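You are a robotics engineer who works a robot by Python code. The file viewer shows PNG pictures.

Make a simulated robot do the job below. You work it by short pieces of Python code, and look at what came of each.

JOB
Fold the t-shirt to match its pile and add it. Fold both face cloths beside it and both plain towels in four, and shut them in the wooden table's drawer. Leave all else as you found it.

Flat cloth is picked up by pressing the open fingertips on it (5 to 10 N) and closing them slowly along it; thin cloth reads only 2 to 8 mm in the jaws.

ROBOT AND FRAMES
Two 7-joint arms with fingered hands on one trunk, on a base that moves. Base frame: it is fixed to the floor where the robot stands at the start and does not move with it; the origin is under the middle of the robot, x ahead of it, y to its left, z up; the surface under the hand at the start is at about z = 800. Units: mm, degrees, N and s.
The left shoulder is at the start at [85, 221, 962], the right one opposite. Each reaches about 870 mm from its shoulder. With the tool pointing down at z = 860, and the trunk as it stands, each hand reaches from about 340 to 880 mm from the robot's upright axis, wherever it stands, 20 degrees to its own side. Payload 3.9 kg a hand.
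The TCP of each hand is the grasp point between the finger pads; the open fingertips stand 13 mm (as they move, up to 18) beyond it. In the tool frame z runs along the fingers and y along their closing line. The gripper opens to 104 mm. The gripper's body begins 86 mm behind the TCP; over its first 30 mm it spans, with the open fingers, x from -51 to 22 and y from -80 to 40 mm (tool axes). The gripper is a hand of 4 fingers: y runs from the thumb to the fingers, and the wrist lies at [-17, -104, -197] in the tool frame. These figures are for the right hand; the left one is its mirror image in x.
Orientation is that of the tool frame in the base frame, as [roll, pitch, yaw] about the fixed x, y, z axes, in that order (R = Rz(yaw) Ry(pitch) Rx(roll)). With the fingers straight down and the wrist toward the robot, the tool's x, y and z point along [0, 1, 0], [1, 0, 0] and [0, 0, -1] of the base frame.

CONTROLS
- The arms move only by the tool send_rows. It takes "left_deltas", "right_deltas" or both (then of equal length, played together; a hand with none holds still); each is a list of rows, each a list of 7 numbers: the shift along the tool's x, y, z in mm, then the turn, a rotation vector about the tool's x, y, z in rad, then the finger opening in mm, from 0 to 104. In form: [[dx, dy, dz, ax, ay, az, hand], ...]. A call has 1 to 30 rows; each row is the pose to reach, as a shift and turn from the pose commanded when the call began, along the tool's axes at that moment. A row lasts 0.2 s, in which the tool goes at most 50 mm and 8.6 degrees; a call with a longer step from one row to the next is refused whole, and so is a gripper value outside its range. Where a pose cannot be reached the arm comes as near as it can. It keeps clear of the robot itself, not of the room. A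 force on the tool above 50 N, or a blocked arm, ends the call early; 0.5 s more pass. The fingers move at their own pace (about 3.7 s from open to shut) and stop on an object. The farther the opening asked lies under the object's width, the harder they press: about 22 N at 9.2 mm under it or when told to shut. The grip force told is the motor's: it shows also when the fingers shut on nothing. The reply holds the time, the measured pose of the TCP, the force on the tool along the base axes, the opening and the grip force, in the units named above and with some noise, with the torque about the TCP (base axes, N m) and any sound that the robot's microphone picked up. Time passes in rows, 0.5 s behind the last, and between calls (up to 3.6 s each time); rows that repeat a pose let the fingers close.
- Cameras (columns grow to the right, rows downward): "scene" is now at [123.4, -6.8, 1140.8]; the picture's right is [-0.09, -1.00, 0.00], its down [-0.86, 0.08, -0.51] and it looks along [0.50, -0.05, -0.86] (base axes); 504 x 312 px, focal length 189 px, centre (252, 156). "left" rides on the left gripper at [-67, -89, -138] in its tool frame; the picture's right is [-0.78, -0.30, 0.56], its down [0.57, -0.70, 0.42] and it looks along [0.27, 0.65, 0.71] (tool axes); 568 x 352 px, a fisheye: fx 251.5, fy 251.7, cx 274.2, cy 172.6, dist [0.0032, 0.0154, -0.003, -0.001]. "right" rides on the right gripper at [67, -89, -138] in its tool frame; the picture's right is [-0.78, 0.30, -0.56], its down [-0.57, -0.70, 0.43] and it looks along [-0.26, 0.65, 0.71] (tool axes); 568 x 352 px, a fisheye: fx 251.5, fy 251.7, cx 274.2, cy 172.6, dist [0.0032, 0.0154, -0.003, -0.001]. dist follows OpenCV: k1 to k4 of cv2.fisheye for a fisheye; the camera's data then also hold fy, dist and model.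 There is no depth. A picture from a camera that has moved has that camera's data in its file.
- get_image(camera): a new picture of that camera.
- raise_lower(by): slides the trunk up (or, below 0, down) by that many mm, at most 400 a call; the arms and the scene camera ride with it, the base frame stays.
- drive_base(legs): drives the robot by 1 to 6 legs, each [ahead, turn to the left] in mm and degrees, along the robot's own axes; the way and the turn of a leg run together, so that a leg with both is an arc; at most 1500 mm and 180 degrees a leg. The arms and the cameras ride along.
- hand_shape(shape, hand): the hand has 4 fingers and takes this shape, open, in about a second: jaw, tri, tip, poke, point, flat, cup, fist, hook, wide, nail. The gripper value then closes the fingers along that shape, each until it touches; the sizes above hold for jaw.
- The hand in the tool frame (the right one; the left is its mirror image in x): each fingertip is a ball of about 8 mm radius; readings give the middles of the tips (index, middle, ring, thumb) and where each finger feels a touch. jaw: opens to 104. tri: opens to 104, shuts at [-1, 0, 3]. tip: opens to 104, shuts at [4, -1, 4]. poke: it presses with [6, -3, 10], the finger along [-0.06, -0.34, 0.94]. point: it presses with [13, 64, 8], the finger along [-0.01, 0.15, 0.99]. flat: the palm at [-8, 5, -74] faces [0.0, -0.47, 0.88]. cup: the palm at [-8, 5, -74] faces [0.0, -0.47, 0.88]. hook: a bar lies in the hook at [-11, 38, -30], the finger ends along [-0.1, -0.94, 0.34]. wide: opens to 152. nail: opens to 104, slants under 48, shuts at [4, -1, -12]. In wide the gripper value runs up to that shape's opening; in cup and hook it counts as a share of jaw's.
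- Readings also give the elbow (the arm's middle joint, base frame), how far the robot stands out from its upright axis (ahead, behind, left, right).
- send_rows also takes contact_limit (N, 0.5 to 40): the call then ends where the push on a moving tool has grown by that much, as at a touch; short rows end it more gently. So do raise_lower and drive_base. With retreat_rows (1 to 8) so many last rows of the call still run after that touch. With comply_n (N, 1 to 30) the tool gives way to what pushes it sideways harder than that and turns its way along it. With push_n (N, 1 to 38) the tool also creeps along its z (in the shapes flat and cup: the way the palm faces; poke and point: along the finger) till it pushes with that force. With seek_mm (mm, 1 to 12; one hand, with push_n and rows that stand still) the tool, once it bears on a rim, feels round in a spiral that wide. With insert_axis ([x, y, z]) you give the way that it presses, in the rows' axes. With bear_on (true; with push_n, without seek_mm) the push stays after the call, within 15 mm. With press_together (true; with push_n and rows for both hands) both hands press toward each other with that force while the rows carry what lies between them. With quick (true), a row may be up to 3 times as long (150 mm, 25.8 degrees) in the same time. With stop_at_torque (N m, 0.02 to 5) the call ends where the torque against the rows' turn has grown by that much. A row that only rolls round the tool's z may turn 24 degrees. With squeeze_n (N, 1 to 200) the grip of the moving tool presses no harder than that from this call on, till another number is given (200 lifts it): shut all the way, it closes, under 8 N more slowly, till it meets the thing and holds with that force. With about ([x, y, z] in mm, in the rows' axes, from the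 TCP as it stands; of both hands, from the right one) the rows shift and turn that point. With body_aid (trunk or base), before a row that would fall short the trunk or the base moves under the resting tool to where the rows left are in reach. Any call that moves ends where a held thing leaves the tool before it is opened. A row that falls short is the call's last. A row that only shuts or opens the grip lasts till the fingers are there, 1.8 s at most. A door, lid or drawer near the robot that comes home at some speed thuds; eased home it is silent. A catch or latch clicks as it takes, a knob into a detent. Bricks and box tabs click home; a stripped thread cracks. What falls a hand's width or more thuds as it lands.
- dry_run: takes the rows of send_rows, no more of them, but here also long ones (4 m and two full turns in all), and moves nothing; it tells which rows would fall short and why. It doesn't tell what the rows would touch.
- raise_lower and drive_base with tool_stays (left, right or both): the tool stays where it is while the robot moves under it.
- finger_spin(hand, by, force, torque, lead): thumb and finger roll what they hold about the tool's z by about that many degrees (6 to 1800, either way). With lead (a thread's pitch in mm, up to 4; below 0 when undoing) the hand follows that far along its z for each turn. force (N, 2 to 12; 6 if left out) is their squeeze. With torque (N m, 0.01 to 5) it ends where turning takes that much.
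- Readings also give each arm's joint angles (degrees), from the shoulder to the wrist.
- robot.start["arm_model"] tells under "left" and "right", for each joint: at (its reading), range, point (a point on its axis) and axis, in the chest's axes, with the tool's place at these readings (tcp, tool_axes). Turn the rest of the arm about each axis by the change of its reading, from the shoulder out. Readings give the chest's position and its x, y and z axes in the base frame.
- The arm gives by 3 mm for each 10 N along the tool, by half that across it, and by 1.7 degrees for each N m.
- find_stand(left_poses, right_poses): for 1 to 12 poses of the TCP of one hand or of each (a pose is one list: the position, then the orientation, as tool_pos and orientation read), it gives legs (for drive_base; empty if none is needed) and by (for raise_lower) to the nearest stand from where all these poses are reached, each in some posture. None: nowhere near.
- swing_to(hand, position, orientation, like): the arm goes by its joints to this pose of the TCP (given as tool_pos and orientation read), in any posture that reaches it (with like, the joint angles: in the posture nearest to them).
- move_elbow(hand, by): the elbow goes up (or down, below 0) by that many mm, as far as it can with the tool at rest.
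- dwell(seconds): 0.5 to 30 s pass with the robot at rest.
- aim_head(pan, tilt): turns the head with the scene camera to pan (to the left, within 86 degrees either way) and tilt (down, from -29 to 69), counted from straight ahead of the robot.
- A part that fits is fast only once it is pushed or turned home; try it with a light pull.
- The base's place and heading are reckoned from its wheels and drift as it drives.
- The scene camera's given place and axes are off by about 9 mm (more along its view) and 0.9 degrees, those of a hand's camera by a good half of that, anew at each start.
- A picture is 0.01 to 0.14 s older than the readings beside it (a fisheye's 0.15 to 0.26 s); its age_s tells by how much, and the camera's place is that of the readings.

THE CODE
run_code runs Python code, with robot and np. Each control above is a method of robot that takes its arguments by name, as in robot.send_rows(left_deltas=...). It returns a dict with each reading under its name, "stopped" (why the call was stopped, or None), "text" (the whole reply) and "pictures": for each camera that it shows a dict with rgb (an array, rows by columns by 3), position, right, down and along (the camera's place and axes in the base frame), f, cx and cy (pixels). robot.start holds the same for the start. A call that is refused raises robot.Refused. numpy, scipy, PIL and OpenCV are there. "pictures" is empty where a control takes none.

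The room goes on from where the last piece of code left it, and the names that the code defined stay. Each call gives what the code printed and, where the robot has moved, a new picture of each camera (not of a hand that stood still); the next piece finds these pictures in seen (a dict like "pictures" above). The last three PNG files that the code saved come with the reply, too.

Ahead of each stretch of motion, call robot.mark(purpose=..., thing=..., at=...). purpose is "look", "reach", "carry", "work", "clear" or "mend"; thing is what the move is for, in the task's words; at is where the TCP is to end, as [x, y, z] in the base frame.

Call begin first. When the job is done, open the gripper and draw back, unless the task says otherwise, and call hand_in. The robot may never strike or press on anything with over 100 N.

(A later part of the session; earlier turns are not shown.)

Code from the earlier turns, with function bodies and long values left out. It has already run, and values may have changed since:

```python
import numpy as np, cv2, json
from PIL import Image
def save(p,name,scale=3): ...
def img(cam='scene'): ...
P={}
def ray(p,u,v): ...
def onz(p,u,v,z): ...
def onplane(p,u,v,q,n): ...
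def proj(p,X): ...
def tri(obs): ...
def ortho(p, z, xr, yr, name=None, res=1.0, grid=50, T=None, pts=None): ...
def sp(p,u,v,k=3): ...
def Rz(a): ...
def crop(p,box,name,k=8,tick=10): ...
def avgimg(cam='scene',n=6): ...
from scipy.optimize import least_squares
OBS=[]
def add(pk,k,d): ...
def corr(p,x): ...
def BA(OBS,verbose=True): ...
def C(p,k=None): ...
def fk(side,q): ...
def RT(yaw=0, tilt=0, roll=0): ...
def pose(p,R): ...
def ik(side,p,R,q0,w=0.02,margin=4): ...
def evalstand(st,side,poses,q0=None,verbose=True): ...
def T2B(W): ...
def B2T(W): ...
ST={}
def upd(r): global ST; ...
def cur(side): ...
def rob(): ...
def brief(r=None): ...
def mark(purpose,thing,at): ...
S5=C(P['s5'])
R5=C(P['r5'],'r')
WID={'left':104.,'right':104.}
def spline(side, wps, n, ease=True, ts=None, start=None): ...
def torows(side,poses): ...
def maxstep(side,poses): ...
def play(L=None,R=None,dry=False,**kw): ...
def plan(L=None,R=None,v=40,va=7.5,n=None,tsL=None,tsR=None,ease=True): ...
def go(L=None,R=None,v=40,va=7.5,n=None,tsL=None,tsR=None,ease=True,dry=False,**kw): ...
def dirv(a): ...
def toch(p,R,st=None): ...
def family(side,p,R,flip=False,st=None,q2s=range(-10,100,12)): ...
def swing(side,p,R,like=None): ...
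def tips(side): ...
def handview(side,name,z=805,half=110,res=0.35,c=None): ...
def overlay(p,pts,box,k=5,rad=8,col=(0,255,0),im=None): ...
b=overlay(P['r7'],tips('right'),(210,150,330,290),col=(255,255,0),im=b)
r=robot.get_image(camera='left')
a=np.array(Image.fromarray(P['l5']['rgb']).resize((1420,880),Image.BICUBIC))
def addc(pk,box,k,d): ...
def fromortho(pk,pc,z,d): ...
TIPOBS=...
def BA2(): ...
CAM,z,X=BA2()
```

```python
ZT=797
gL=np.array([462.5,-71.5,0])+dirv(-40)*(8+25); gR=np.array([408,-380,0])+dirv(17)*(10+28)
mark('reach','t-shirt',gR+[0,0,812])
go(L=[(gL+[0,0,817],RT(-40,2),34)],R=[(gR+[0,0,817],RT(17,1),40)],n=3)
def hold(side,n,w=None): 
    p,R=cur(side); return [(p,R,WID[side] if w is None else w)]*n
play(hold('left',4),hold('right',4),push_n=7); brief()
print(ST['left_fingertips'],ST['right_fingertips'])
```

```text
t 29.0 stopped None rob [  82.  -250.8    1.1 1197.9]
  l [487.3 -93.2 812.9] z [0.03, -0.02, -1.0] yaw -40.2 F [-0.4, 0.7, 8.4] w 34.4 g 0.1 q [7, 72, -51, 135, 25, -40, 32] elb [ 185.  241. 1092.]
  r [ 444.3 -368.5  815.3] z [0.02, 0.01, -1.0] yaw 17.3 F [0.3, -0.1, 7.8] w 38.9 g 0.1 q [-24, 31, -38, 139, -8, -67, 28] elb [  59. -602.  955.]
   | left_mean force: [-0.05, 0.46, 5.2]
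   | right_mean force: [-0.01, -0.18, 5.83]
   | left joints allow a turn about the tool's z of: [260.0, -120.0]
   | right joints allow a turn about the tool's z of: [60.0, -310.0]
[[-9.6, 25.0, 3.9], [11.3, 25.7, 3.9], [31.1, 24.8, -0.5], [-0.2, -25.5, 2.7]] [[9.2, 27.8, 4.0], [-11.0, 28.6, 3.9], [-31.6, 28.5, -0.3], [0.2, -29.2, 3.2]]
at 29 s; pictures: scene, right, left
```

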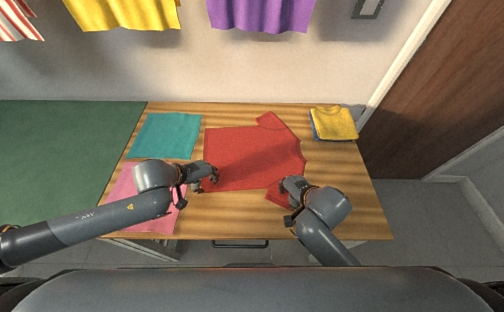

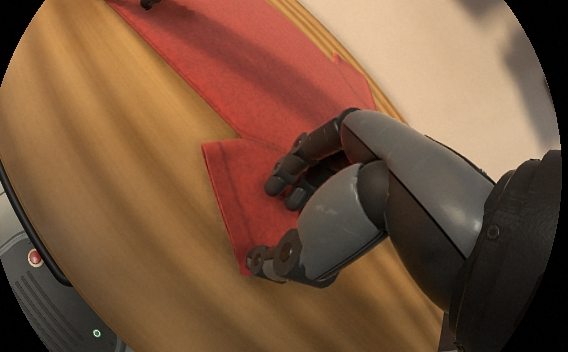

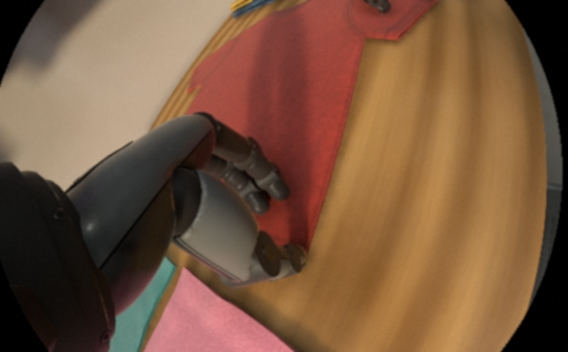

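```python
def closerows(side,shift=0.7,n=9,extra=3):
    p,R=cur(side); w0=WID[side]; y=R[:,1].copy(); y[2]=0; y/=np.linalg.norm(y); out=[]
    for i in range(1,n+1):
        f=i/n; out.append((p+y*shift*f*(w0-4)/2,R,w0*(1-f)))
    return out+[out[-1]]*extra
mark('work','t-shirt',cur('right')[0]+dirv(17)*12)
play(closerows('left'),closerows('right'),push_n=7); brief()
print(ST['left_fingertips'],ST['right_fingertips'])
def zoomhands(name='a.png',k=3):
    a=img('left')['rgb'][100:330,170:420]; b=img('right')['rgb'][100:330,140:390]
    im=np.hstack([a,b]); Image.fromarray(im).resize((im.shape[1]*k,im.shape[0]*k),Image.BICUBIC).save(name)
zoomhands()
```

```text
t 31.9 stopped None rob [  82.  -250.8    1.1 1197.8]
  l [495.2 -99.9 811.1] z [0.03, -0.03, -1.0] yaw -40.2 F [-1.0, 0.0, 7.0] w 7.4 g 22.2 q [8, 70, -52, 134, 25, -40, 32] elb [ 192.  237. 1083.]
  r [ 455.8 -364.7  813.7] z [0.02, 0.01, -1.0] yaw 17.3 F [-1.5, -0.4, 8.1] w 5.9 g 21.7 q [-21, 30, -38, 137, -8, -67, 28] elb [  70. -598.  949.]
   | left_mean force: [-1.31, 0.04, 7.39]
   | right_mean force: [-1.87, -0.81, 8.05]
   | left joints allow a turn about the tool's z of: [260.0, -120.0]
   | right joints allow a turn about the tool's z of: [60.0, -300.0]
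[[-7.5, 10.6, 3.1], [10.8, 8.5, 3.6], [28.9, 7.0, -0.4], [0.1, -2.9, -0.9]] [[7.6, 10.6, 3.2], [-10.8, 8.7, 2.7], [-30.1, 5.7, 1.3], [-0.1, -3.6, -0.5]]
at 32 s; pictures: scene, right, left, a.png
```

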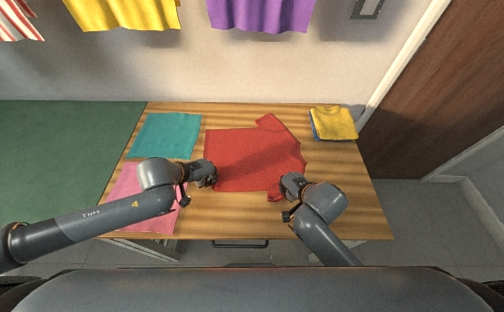

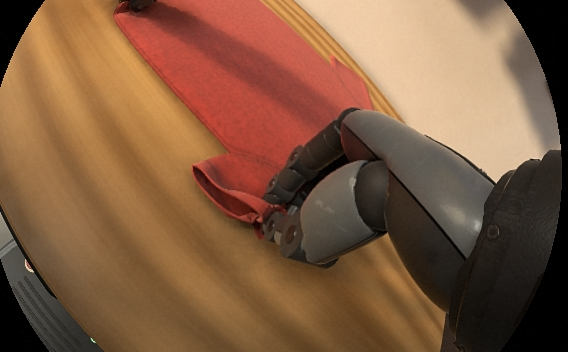

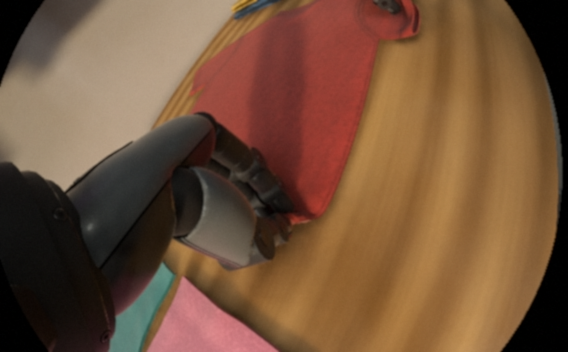

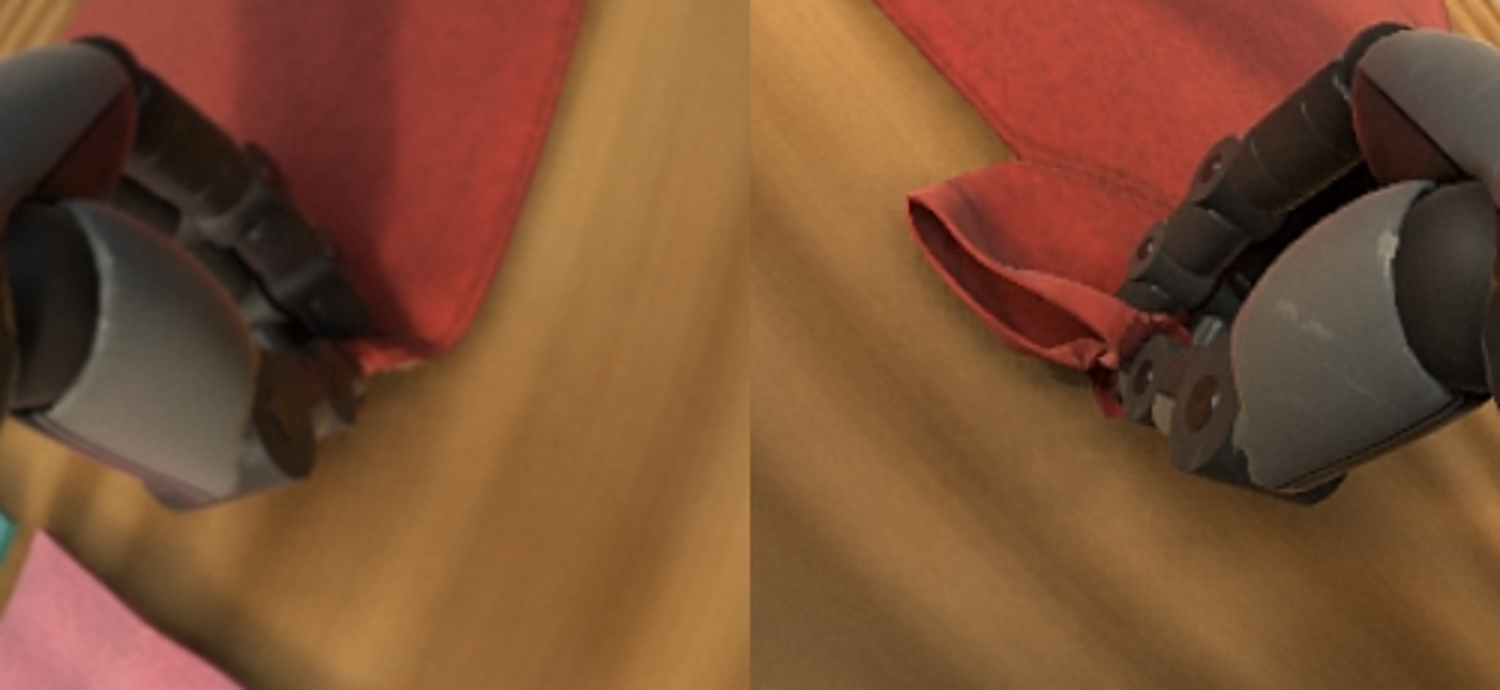

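```python
SO=np.array([614.8,-59,0]); SA=5.7
def S(a,b,z): return SO+Rz(SA)@np.array([a,b,z])
def toS(p): return Rz(-SA)@(np.array(p)-SO)
print(toS(cur('left')[0]),toS(cur('right')[0]))
mark('work','t-shirt',S(-70,-288,905))
go(L=[(S(-116,-29,830),RT(-34,0),0),(S(-98,-29,845),RT(-22,-4),0),(S(-78,-29,850),RT(-10,-8),0)],
   R=[(S(-172,-288,850),RT(15,0),0),(S(-125,-288,890),RT(12,-4),0),(S(-72,-288,905),RT(8,-8),0)],n=9,tsL=[.3,.65,1],tsR=[.3,.65,1]); brief()
zoomhands()
def top(name='b.png',xr=(320,940),yr=(-700,60),z=802,res=0.7,n=4,pts=None):
    p=C(avgimg('scene',n)); ortho(p,z,xr,yr,name,T=T2B,res=res,pts=pts); return p
top();
```

```text
[-123.1  -28.9  811.1] [-188.5 -288.4  813.7]
t 34.6 stopped None rob [  82.  -250.8    1.1 1197.8]
  l [541.2 -95.2 846.8] z [-0.14, 0.03, -0.99] yaw -9.8 F [0.1, 0.1, 0.0] w 3.7 g 22.2 q [19, 58, -48, 131, 27, -75, 56] elb [ 244.  201. 1043.]
  r [ 573.1 -352.4  900.5] z [-0.14, -0.02, -0.99] yaw 7.9 F [-0.2, 0.1, -0.1] w 5.5 g 22.5 q [12, 16, -28, 124, 6, -100, 30] elb [ 248. -531.  927.]
   | left joints allow a turn about the tool's z of: [230.0, -50.0]
   | right joints allow a turn about the tool's z of: [40.0, -230.0]
at 36 s; pictures: scene, right, left, a.png, b.png
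```

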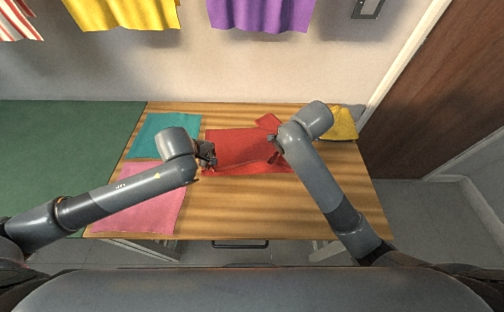

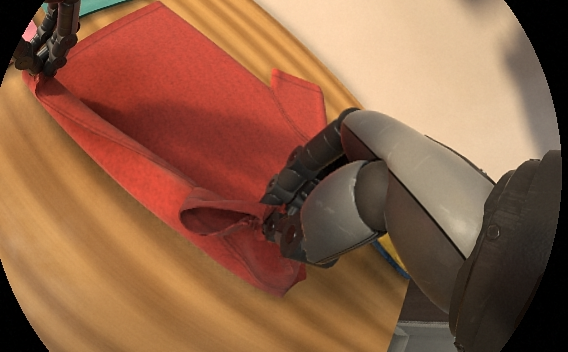

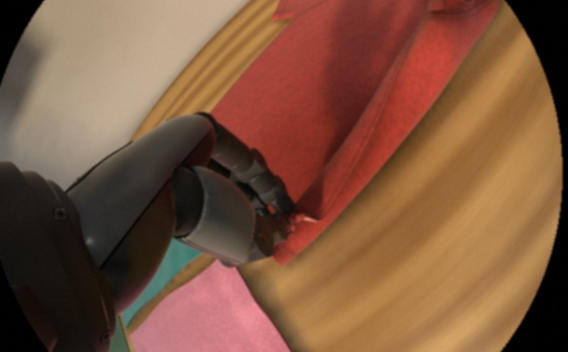

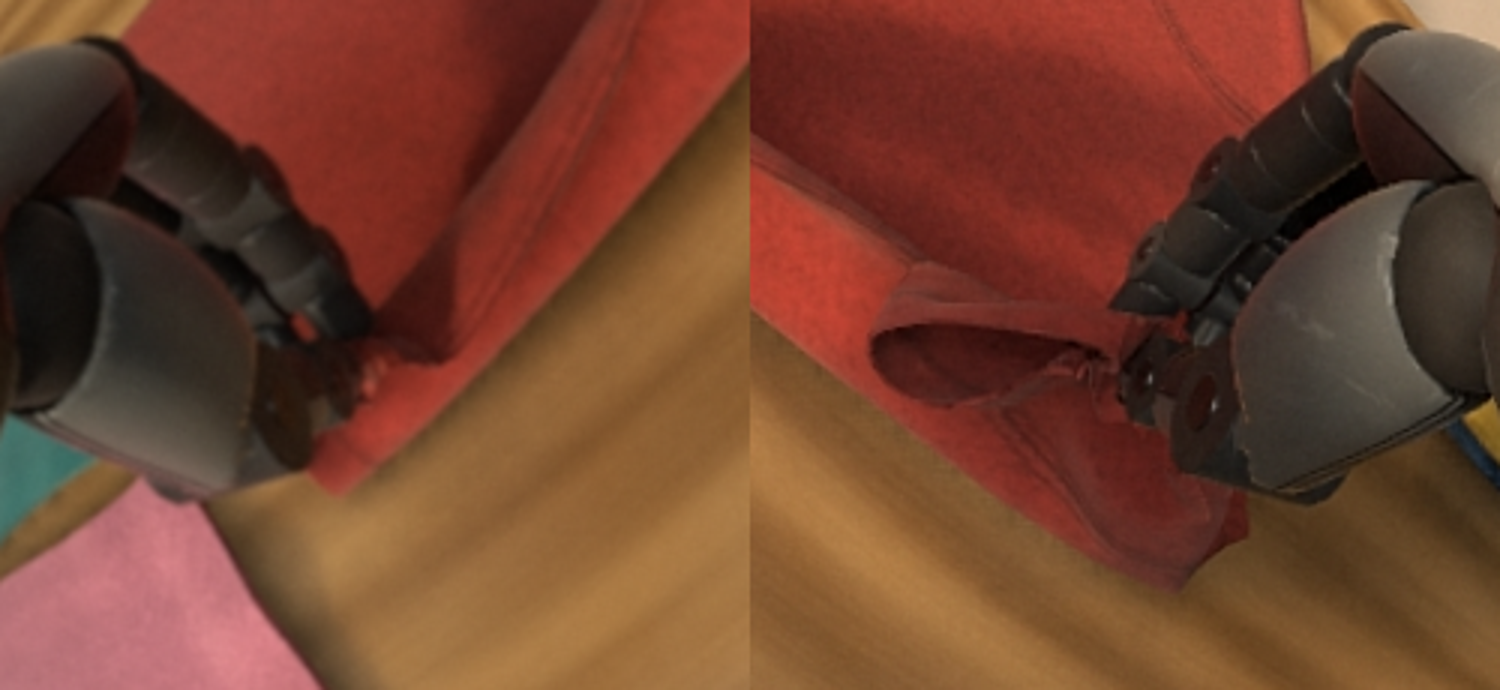

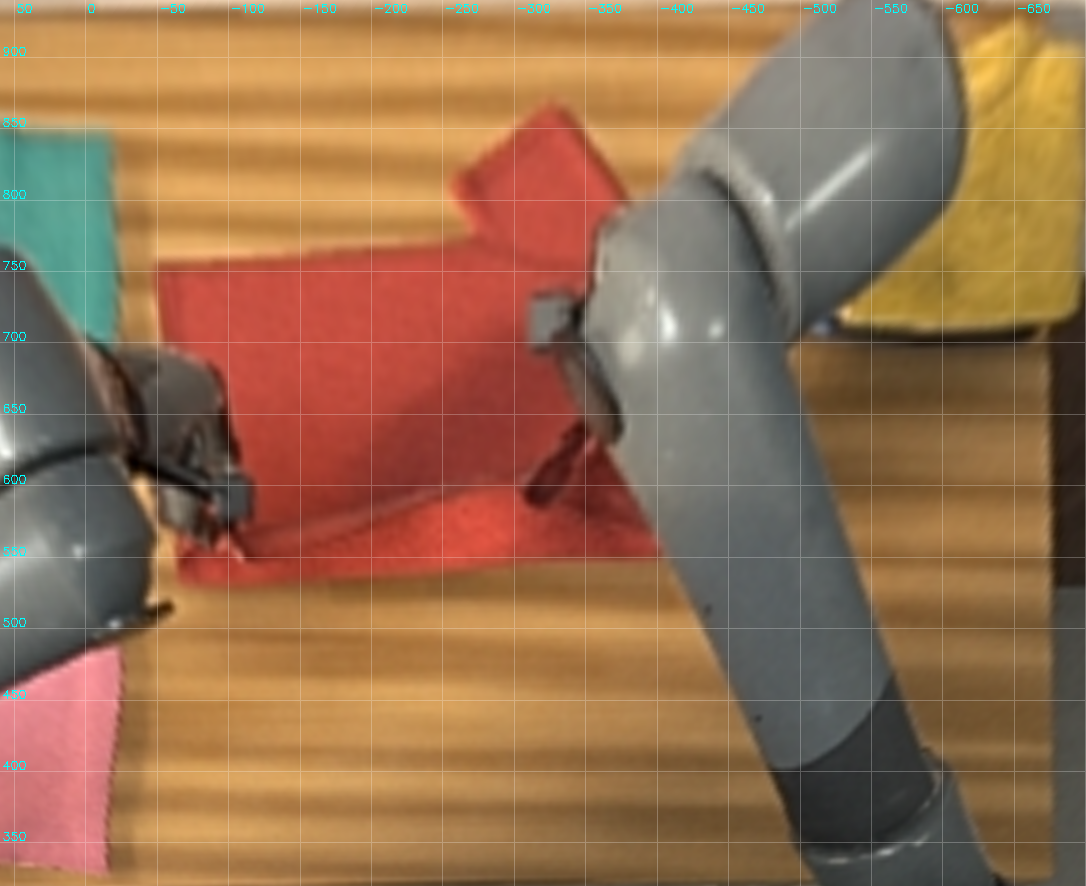

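```python
mark('work','t-shirt',S(2,-288,826))
go(L=[(S(-64,-29,838),RT(0,-12),0),(S(-54,-29,824),RT(8,-15),0)],
   R=[(S(-28,-288,872),RT(5,-12),0),(S(2,-288,827),RT(2,-15),0)],n=7,tsL=[.5,1],tsR=[.5,1]); brief()
zoomhands('a.png')
mark('clear','t-shirt',S(20,-288,830))
go(L=[(S(-40,-27,826),RT(8,-8),26)],R=[(S(16,-288,828),RT(2,-8),26)],n=6,ease=False); brief()
zoomhands('b.png')
```

```text
t 38.0 stopped None rob [  82.  -250.8    1.1 1197.8]
  l [564.  -93.3 823.8] z [-0.26, -0.04, -0.97] yaw 8.1 F [-0.1, 0.2, 0.2] w 3.3 g 21.6 q [23, 49, -48, 121, 28, -85, 68] elb [ 270.  169. 1018.]
  r [ 645.4 -346.3  827.3] z [-0.26, -0.01, -0.97] yaw 2.0 F [-0.5, 0.2, 0.4] w 5.5 g 21.7 q [22, 12, -27, 98, 9, -92, 33] elb [ 295. -507.  942.]
   | left joints allow a turn about the tool's z of: [230.0, -100.0]
   | right joints allow a turn about the tool's z of: [70.0, -130.0]
t 39.8 stopped None rob [  82.  -250.8    1.1 1197.8]
  l [577.2 -89.1 825.9] z [-0.14, -0.02, -0.99] yaw 8.0 F [-0.2, 0.1, 0.1] w 26.3 g 0.1 q [22, 50, -50, 121, 21, -81, 70] elb [ 263.  173. 1018.]
  r [ 659.4 -343.5  827.1] z [-0.14, -0.0, -0.99] yaw 1.8 F [-0.3, 0.1, 0.0] w 25.5 g 0.1 q [20, 13, -28, 99, 5, -85, 35] elb [ 286. -512.  938.]
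   | left joints allow a turn about the tool's z of: [240.0, -50.0]
   | right joints allow a turn about the tool's z of: [80.0, -140.0]
at 40 s; pictures: scene, right, left, a.png, b.png
```

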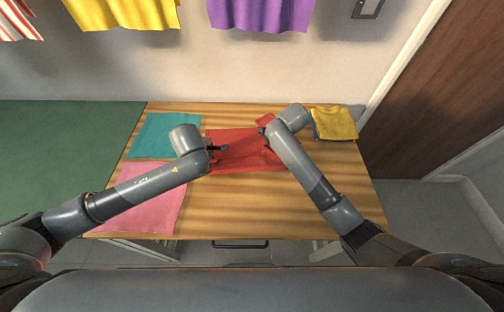

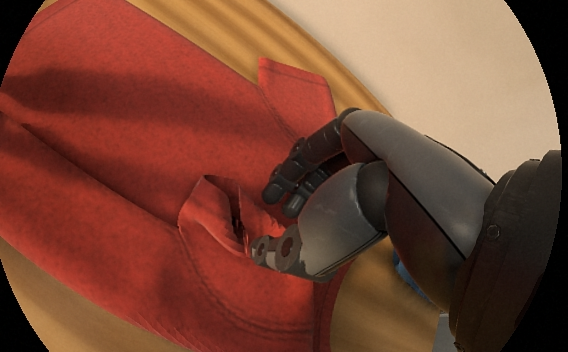

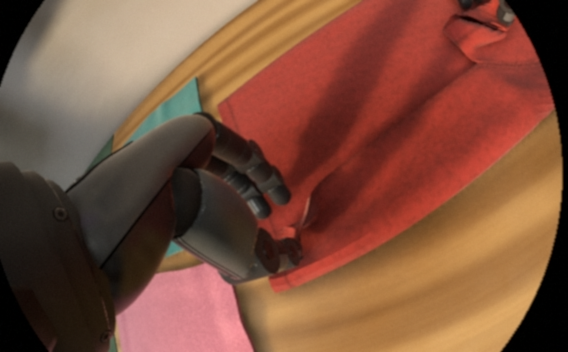

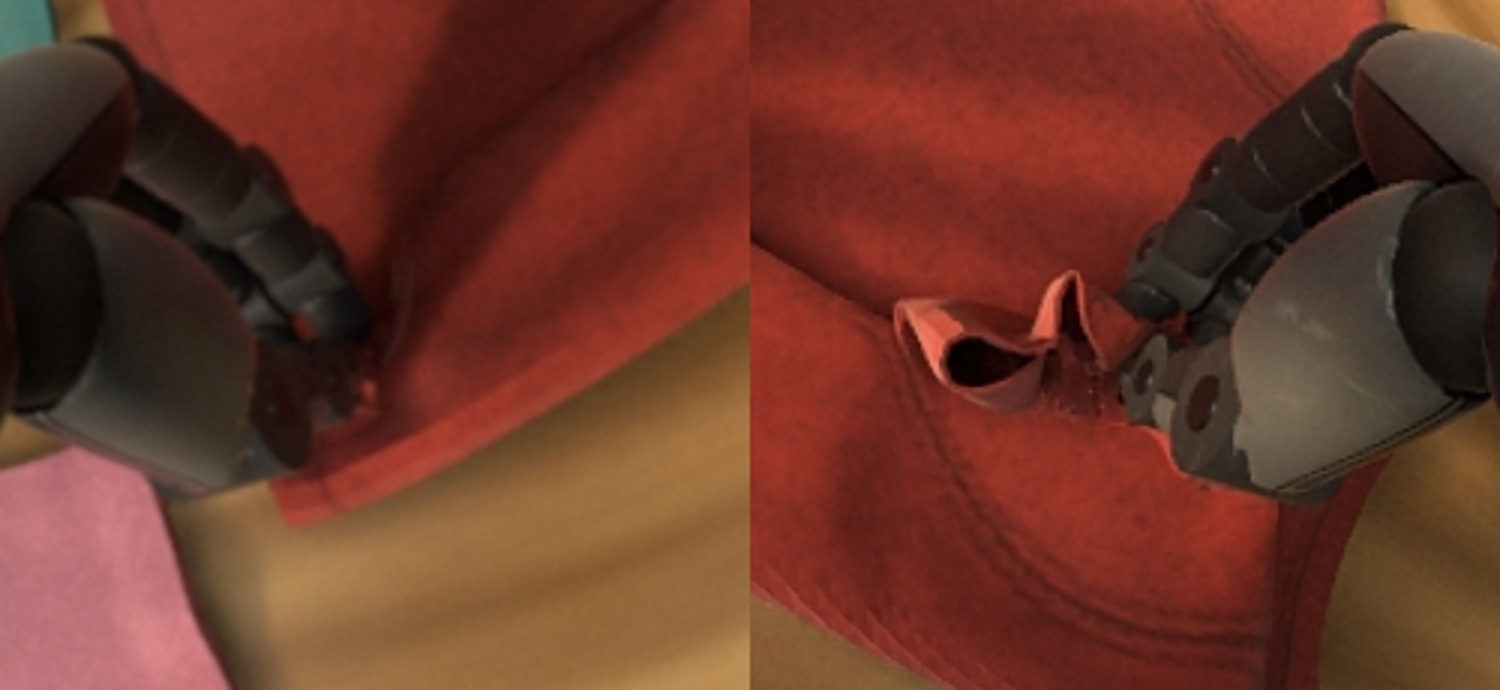

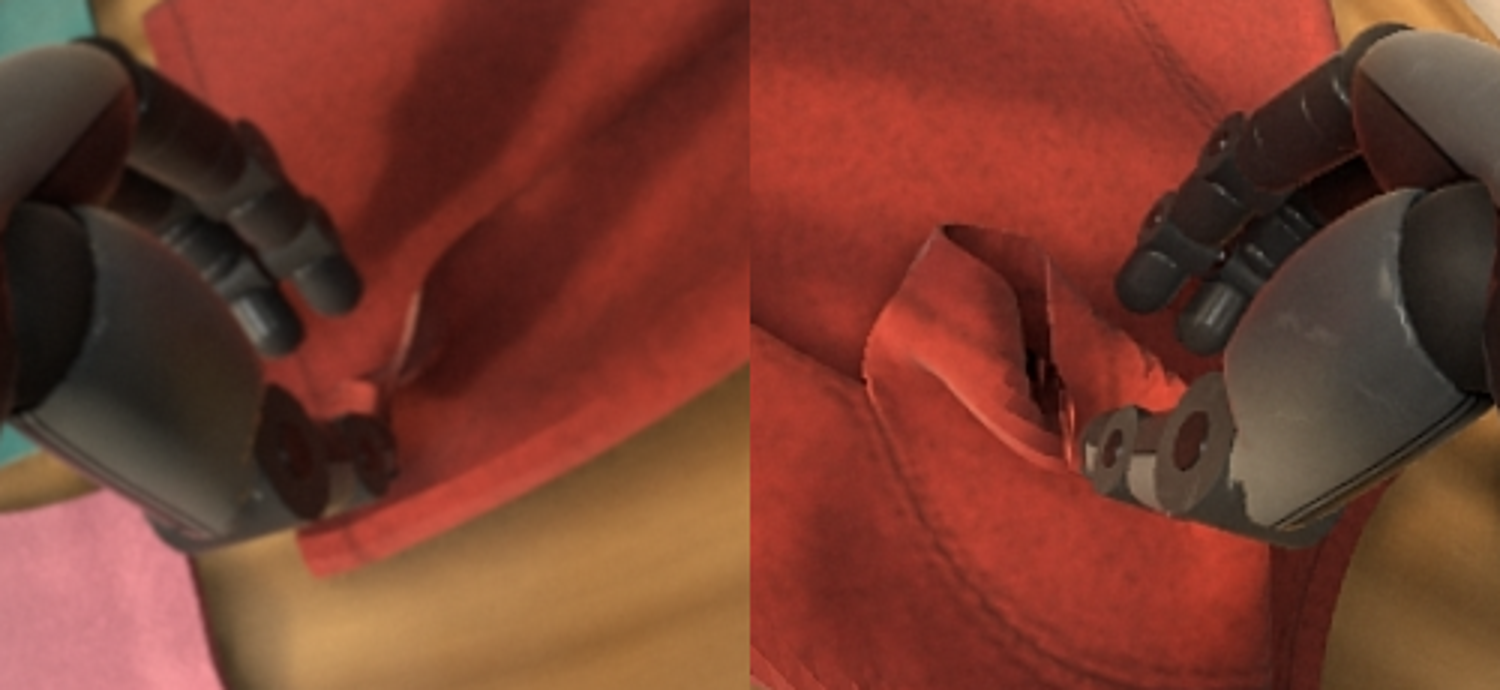

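```python
mark('work','t-shirt',S(70,-288,824))
go(L=[(S(-30,-24,819),RT(10,2),26),(S(5,-18,818),RT(12,4),26),(S(25,-15,832),RT(16,4),26)],
   R=[(S(26,-288,821),RT(2,2),26),(S(65,-288,820),RT(2,4),26),(S(90,-288,834),RT(2,4),26)],n=9,tsL=[.3,.75,1],tsR=[.3,.75,1]); brief()
zoomhands('a.png')
```

```text
t 42.2 stopped None rob [  82.  -250.8    1.1 1198.3]
  l [641.7 -72.2 832.9] z [0.07, 0.02, -1.0] yaw 15.9 F [0.1, 0.2, -0.2] w 26.3 g 0.1 q [24, 45, -51, 112, 6, -78, 77] elb [ 277.  156. 1009.]
  r [ 732.4 -336.6  834.7] z [0.07, 0.01, -1.0] yaw 2.0 F [-0.1, -0.2, 0.1] w 25.5 g 0.0 q [25, 12, -29, 89, 0, -69, 37] elb [ 310. -505.  950.]
   | left joints allow a turn about the tool's z of: [250.0, -60.0]
   | right joints allow a turn about the tool's z of: [110.0, -120.0]
at 42 s; pictures: scene, right, left, a.png
```

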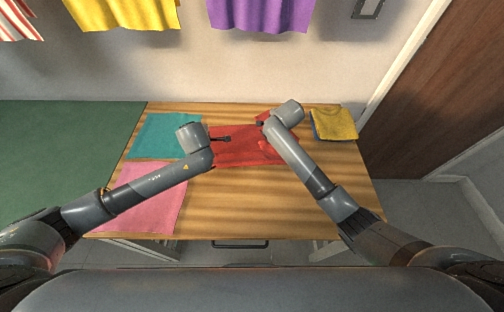

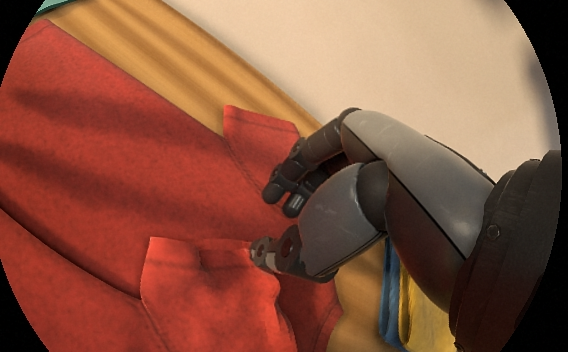

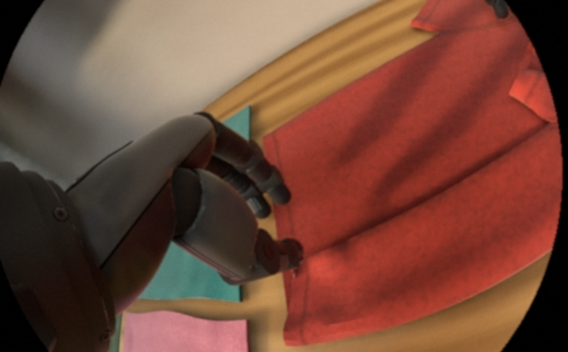

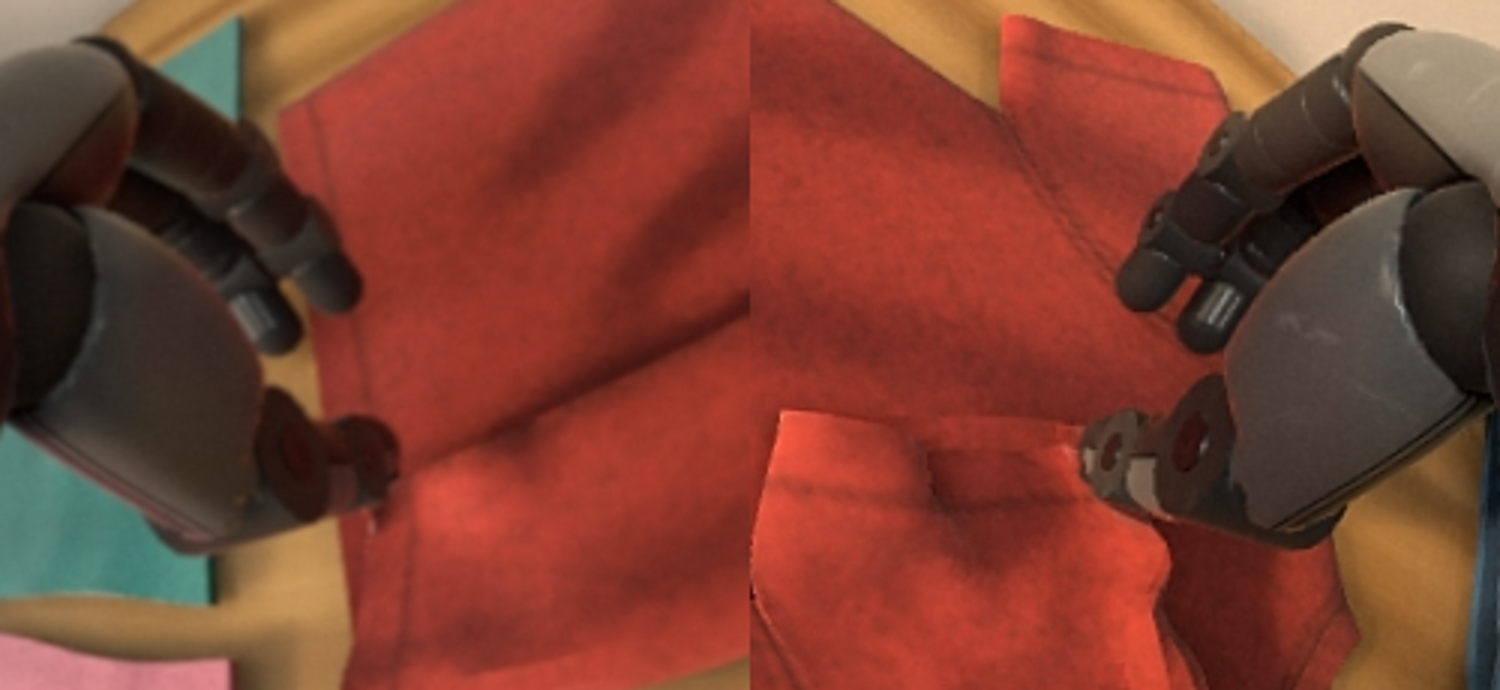

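```python
top('a.png',xr=(450,940),yr=(-600,60),res=0.6)
ortho(C(avgimg('right',2),'r'),803,(450,940),(-600,60),'b.png',T=T2B,res=0.6)
ortho(C(avgimg('left',2),'l'),803,(450,940),(-600,60),'c.png',T=T2B,res=0.6);
```

```text
at 42 s; pictures: a.png, b.png, c.png
```

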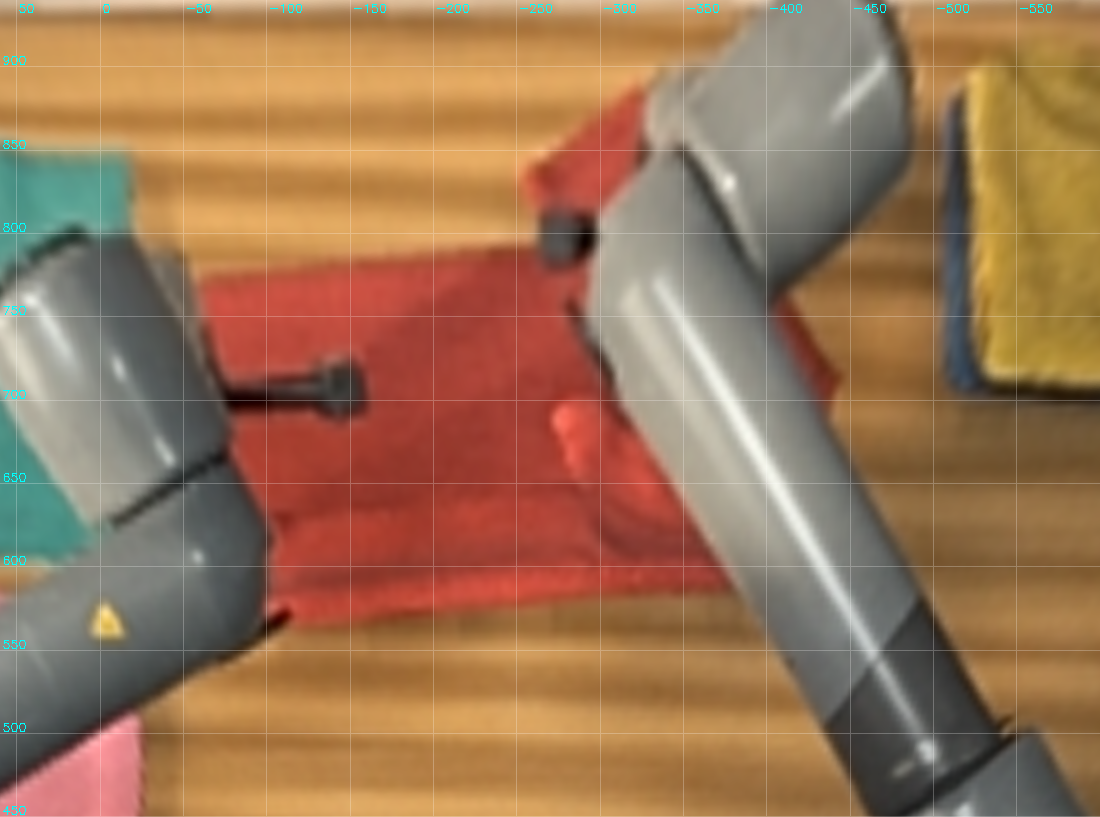

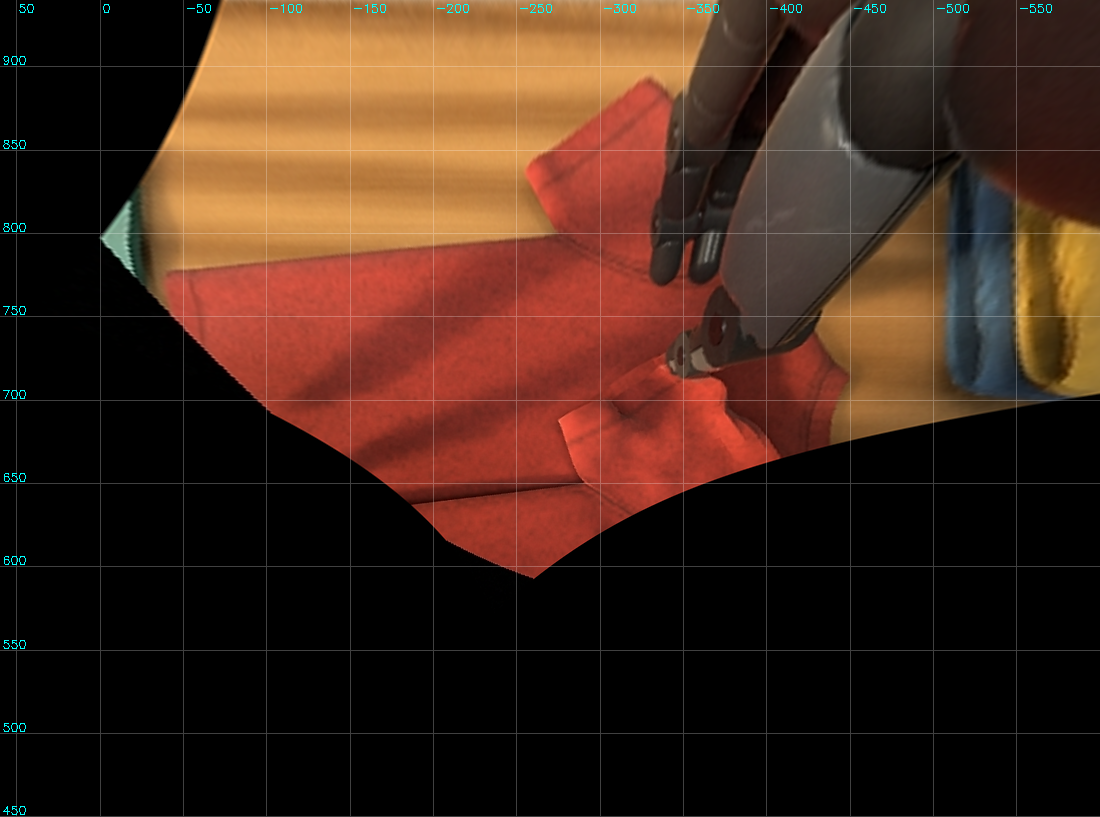

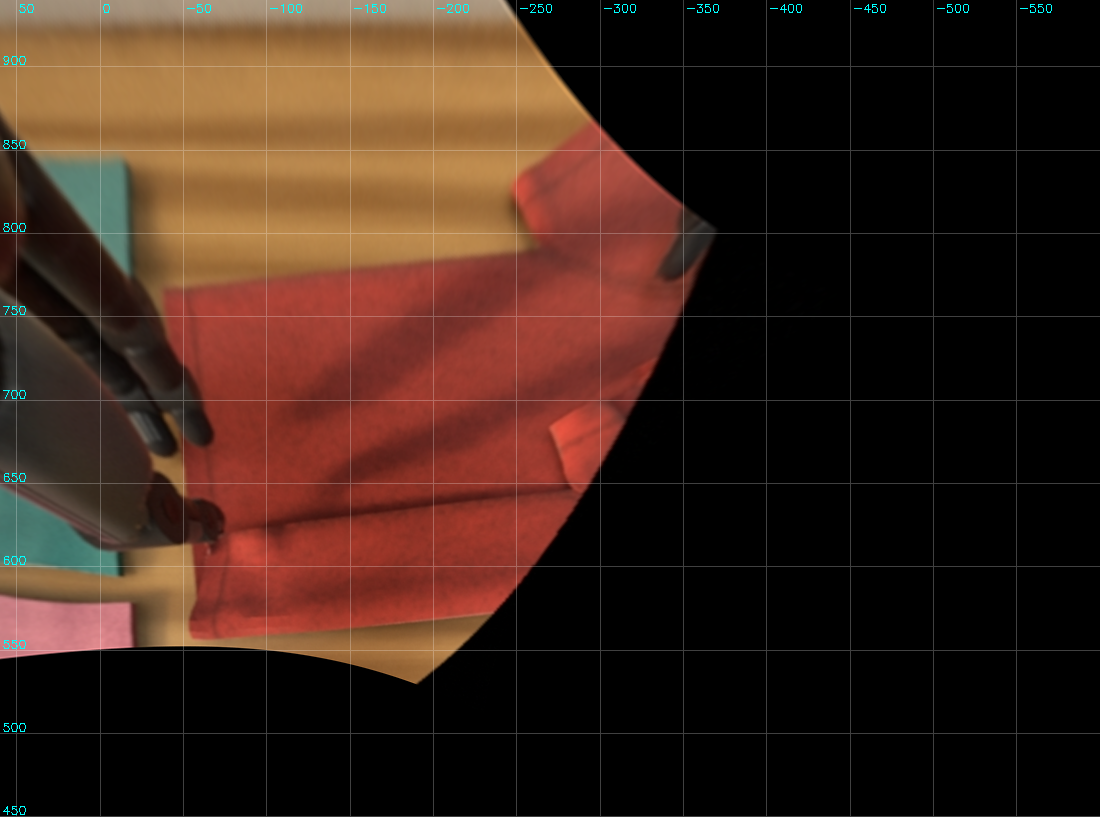

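```python
SO=np.array([557,-55,0]); SA=5.0
gL=np.array([768,-38,0])-dirv(42)*(12+22); gR=np.array([892,-330,0])-dirv(-11)*(16+25.5)
l,r=plan(L=[(gL+[-25,-5,834],RT(38,0),28),(gL+[0,0,817],RT(42,1),28)],R=[(gR+[-25,0,836],RT(-8,1),34),(gR+[0,0,819],RT(-11,1),34)],n=8)
play(l,r,dry=True)
mark('reach','t-shirt',gR+[0,0,815])
play(l,r)
play(hold('left',3),hold('right',3),push_n=7); brief()
Image.fromarray(np.hstack([handview('left',None,803),handview('right',None,803)])).save('a.png')
```

```text
every row is in reach
left fingertips at the last pose, as now bent (base frame): [[734.0, 218.0, 813.0], [717.0, 228.0, 813.0], [699.0, 237.0, 817.0], [707.0, 184.0, 814.0]]
right fingertips at the last pose, as now bent (base frame): [[930.0, 10.0, 816.0], [933.0, -10.0, 816.0], [937.0, -30.0, 820.0], [889.0, -6.0, 816.0]]
t 45.8 stopped None rob [  82.  -250.8    1.1 1197.8]
  l [742.4 -59.5 811. ] z [0.02, 0.01, -1.0] yaw 42.3 F [-0.6, -0.1, 4.8] w 29.2 g 0.1 q [39, 28, -49, 78, 9, -84, 90] elb [ 356.   67. 1009.]
  r [ 851.9 -322.2  815.9] z [0.02, -0.0, -1.0] yaw -11.1 F [-0.4, -0.8, 5.5] w 34.8 g 0.0 q [56, 8, -42, 39, 12, -56, 56] elb [ 420. -441. 1054.]
   | left_mean force: [0.14, 0.07, 1.75]
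   | right_mean force: [-0.29, -0.3, 3.2]
   | left joints allow a turn about the tool's z of: [140.0, -40.0]
   | right joints allow a turn about the tool's z of: [20.0, -50.0]
at 46 s; pictures: scene, right, left, a.png
```

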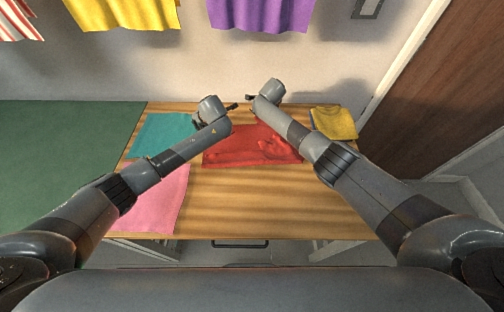

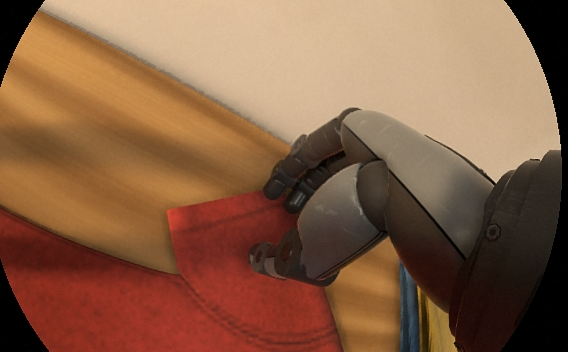

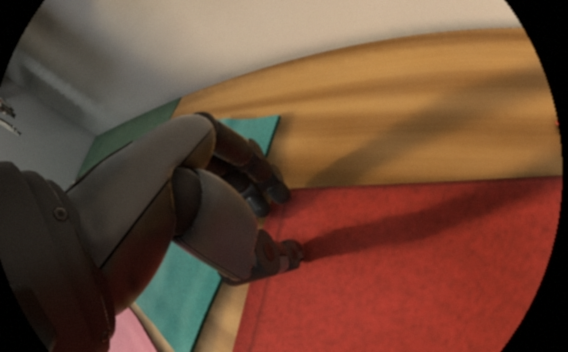

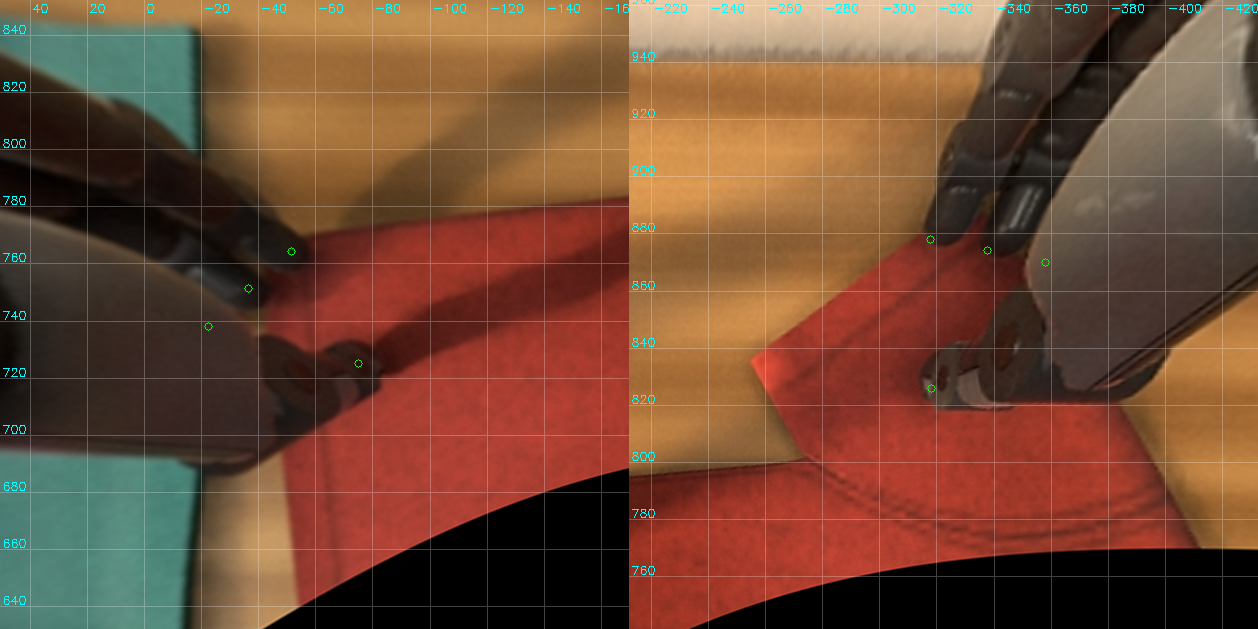

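```python
mark('work','t-shirt',cur('right')[0]-dirv(-11)*15)
play(closerows('left',-1.1,8),closerows('right',-1.1,8),push_n=7); brief()
pl=toS(cur('left')[0]); pr=toS(cur('right')[0]); print(pl,pr)
zoomhands('a.png')
if ST['left_width']>2.5 and ST['right_width']>2.5:
    mark('work','t-shirt',S(155,pr[1],895))
    go(L=[(S(pl[0]-3,pl[1],824),RT(36,2),0),(S(160,pl[1],834),RT(24,6),0),(S(151,pl[1],837),RT(14,10),0)],
       R=[(S(pr[0]-16,pr[1],848),RT(-8,3),0),(S(200,pr[1],884),RT(-3,8),0),(S(150,pr[1],897),RT(2,12),0)],n=9,tsL=[.3,.65,1],tsR=[.3,.65,1]); brief()
    zoomhands('b.png'); top('c.png',xr=(450,940),yr=(-600,60),res=0.6)
```

```text
t 48.5 stopped None rob [  82.  -250.8    1.1 1197.6]
  l [733.8 -68.  810. ] z [0.03, 0.01, -1.0] yaw 42.3 F [1.4, 1.4, 7.4] w 7.8 g 21.7 q [38, 27, -50, 80, 8, -86, 91] elb [ 352.   66. 1005.]
  r [ 836.9 -318.4  814.9] z [0.03, -0.0, -1.0] yaw -11.0 F [0.7, 0.8, 7.4] w 5.9 g 21.5 q [52, 10, -42, 47, 9, -59, 58] elb [ 409. -456. 1037.]
   | left_mean force: [1.19, 1.46, 7.48]
   | right_mean force: [1.6, 0.69, 7.56]
   | left joints allow a turn about the tool's z of: [140.0, -30.0]
   | right joints allow a turn about the tool's z of: [20.0, -60.0]
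[175.  -28.3 810. ] [ 255.9 -286.7  814.9]
t 51.0 stopped None rob [  82.  -250.8    1.1 1197.2]
  l [709.5 -70.2 832.1] z [0.15, 0.04, -0.99] yaw 13.9 F [0.3, -0.1, -0.1] w 5.2 g 22.4 q [30, 41, -51, 99, 5, -69, 75] elb [ 307.  135. 1011.]
  r [ 731.6 -328.4  892.2] z [0.2, 0.0, -0.98] yaw 2.1 F [0.2, 0.0, -0.1] w 3.3 g 22.1 q [29, 26, -40, 99, 2, -71, 51] elb [ 330. -562.  977.]
   | left joints allow a turn about the tool's z of: [230.0, -140.0]
   | right joints allow a turn about the tool's z of: [140.0, -170.0]
at 52 s; pictures: scene, right, left, a.png, b.png, c.png
```

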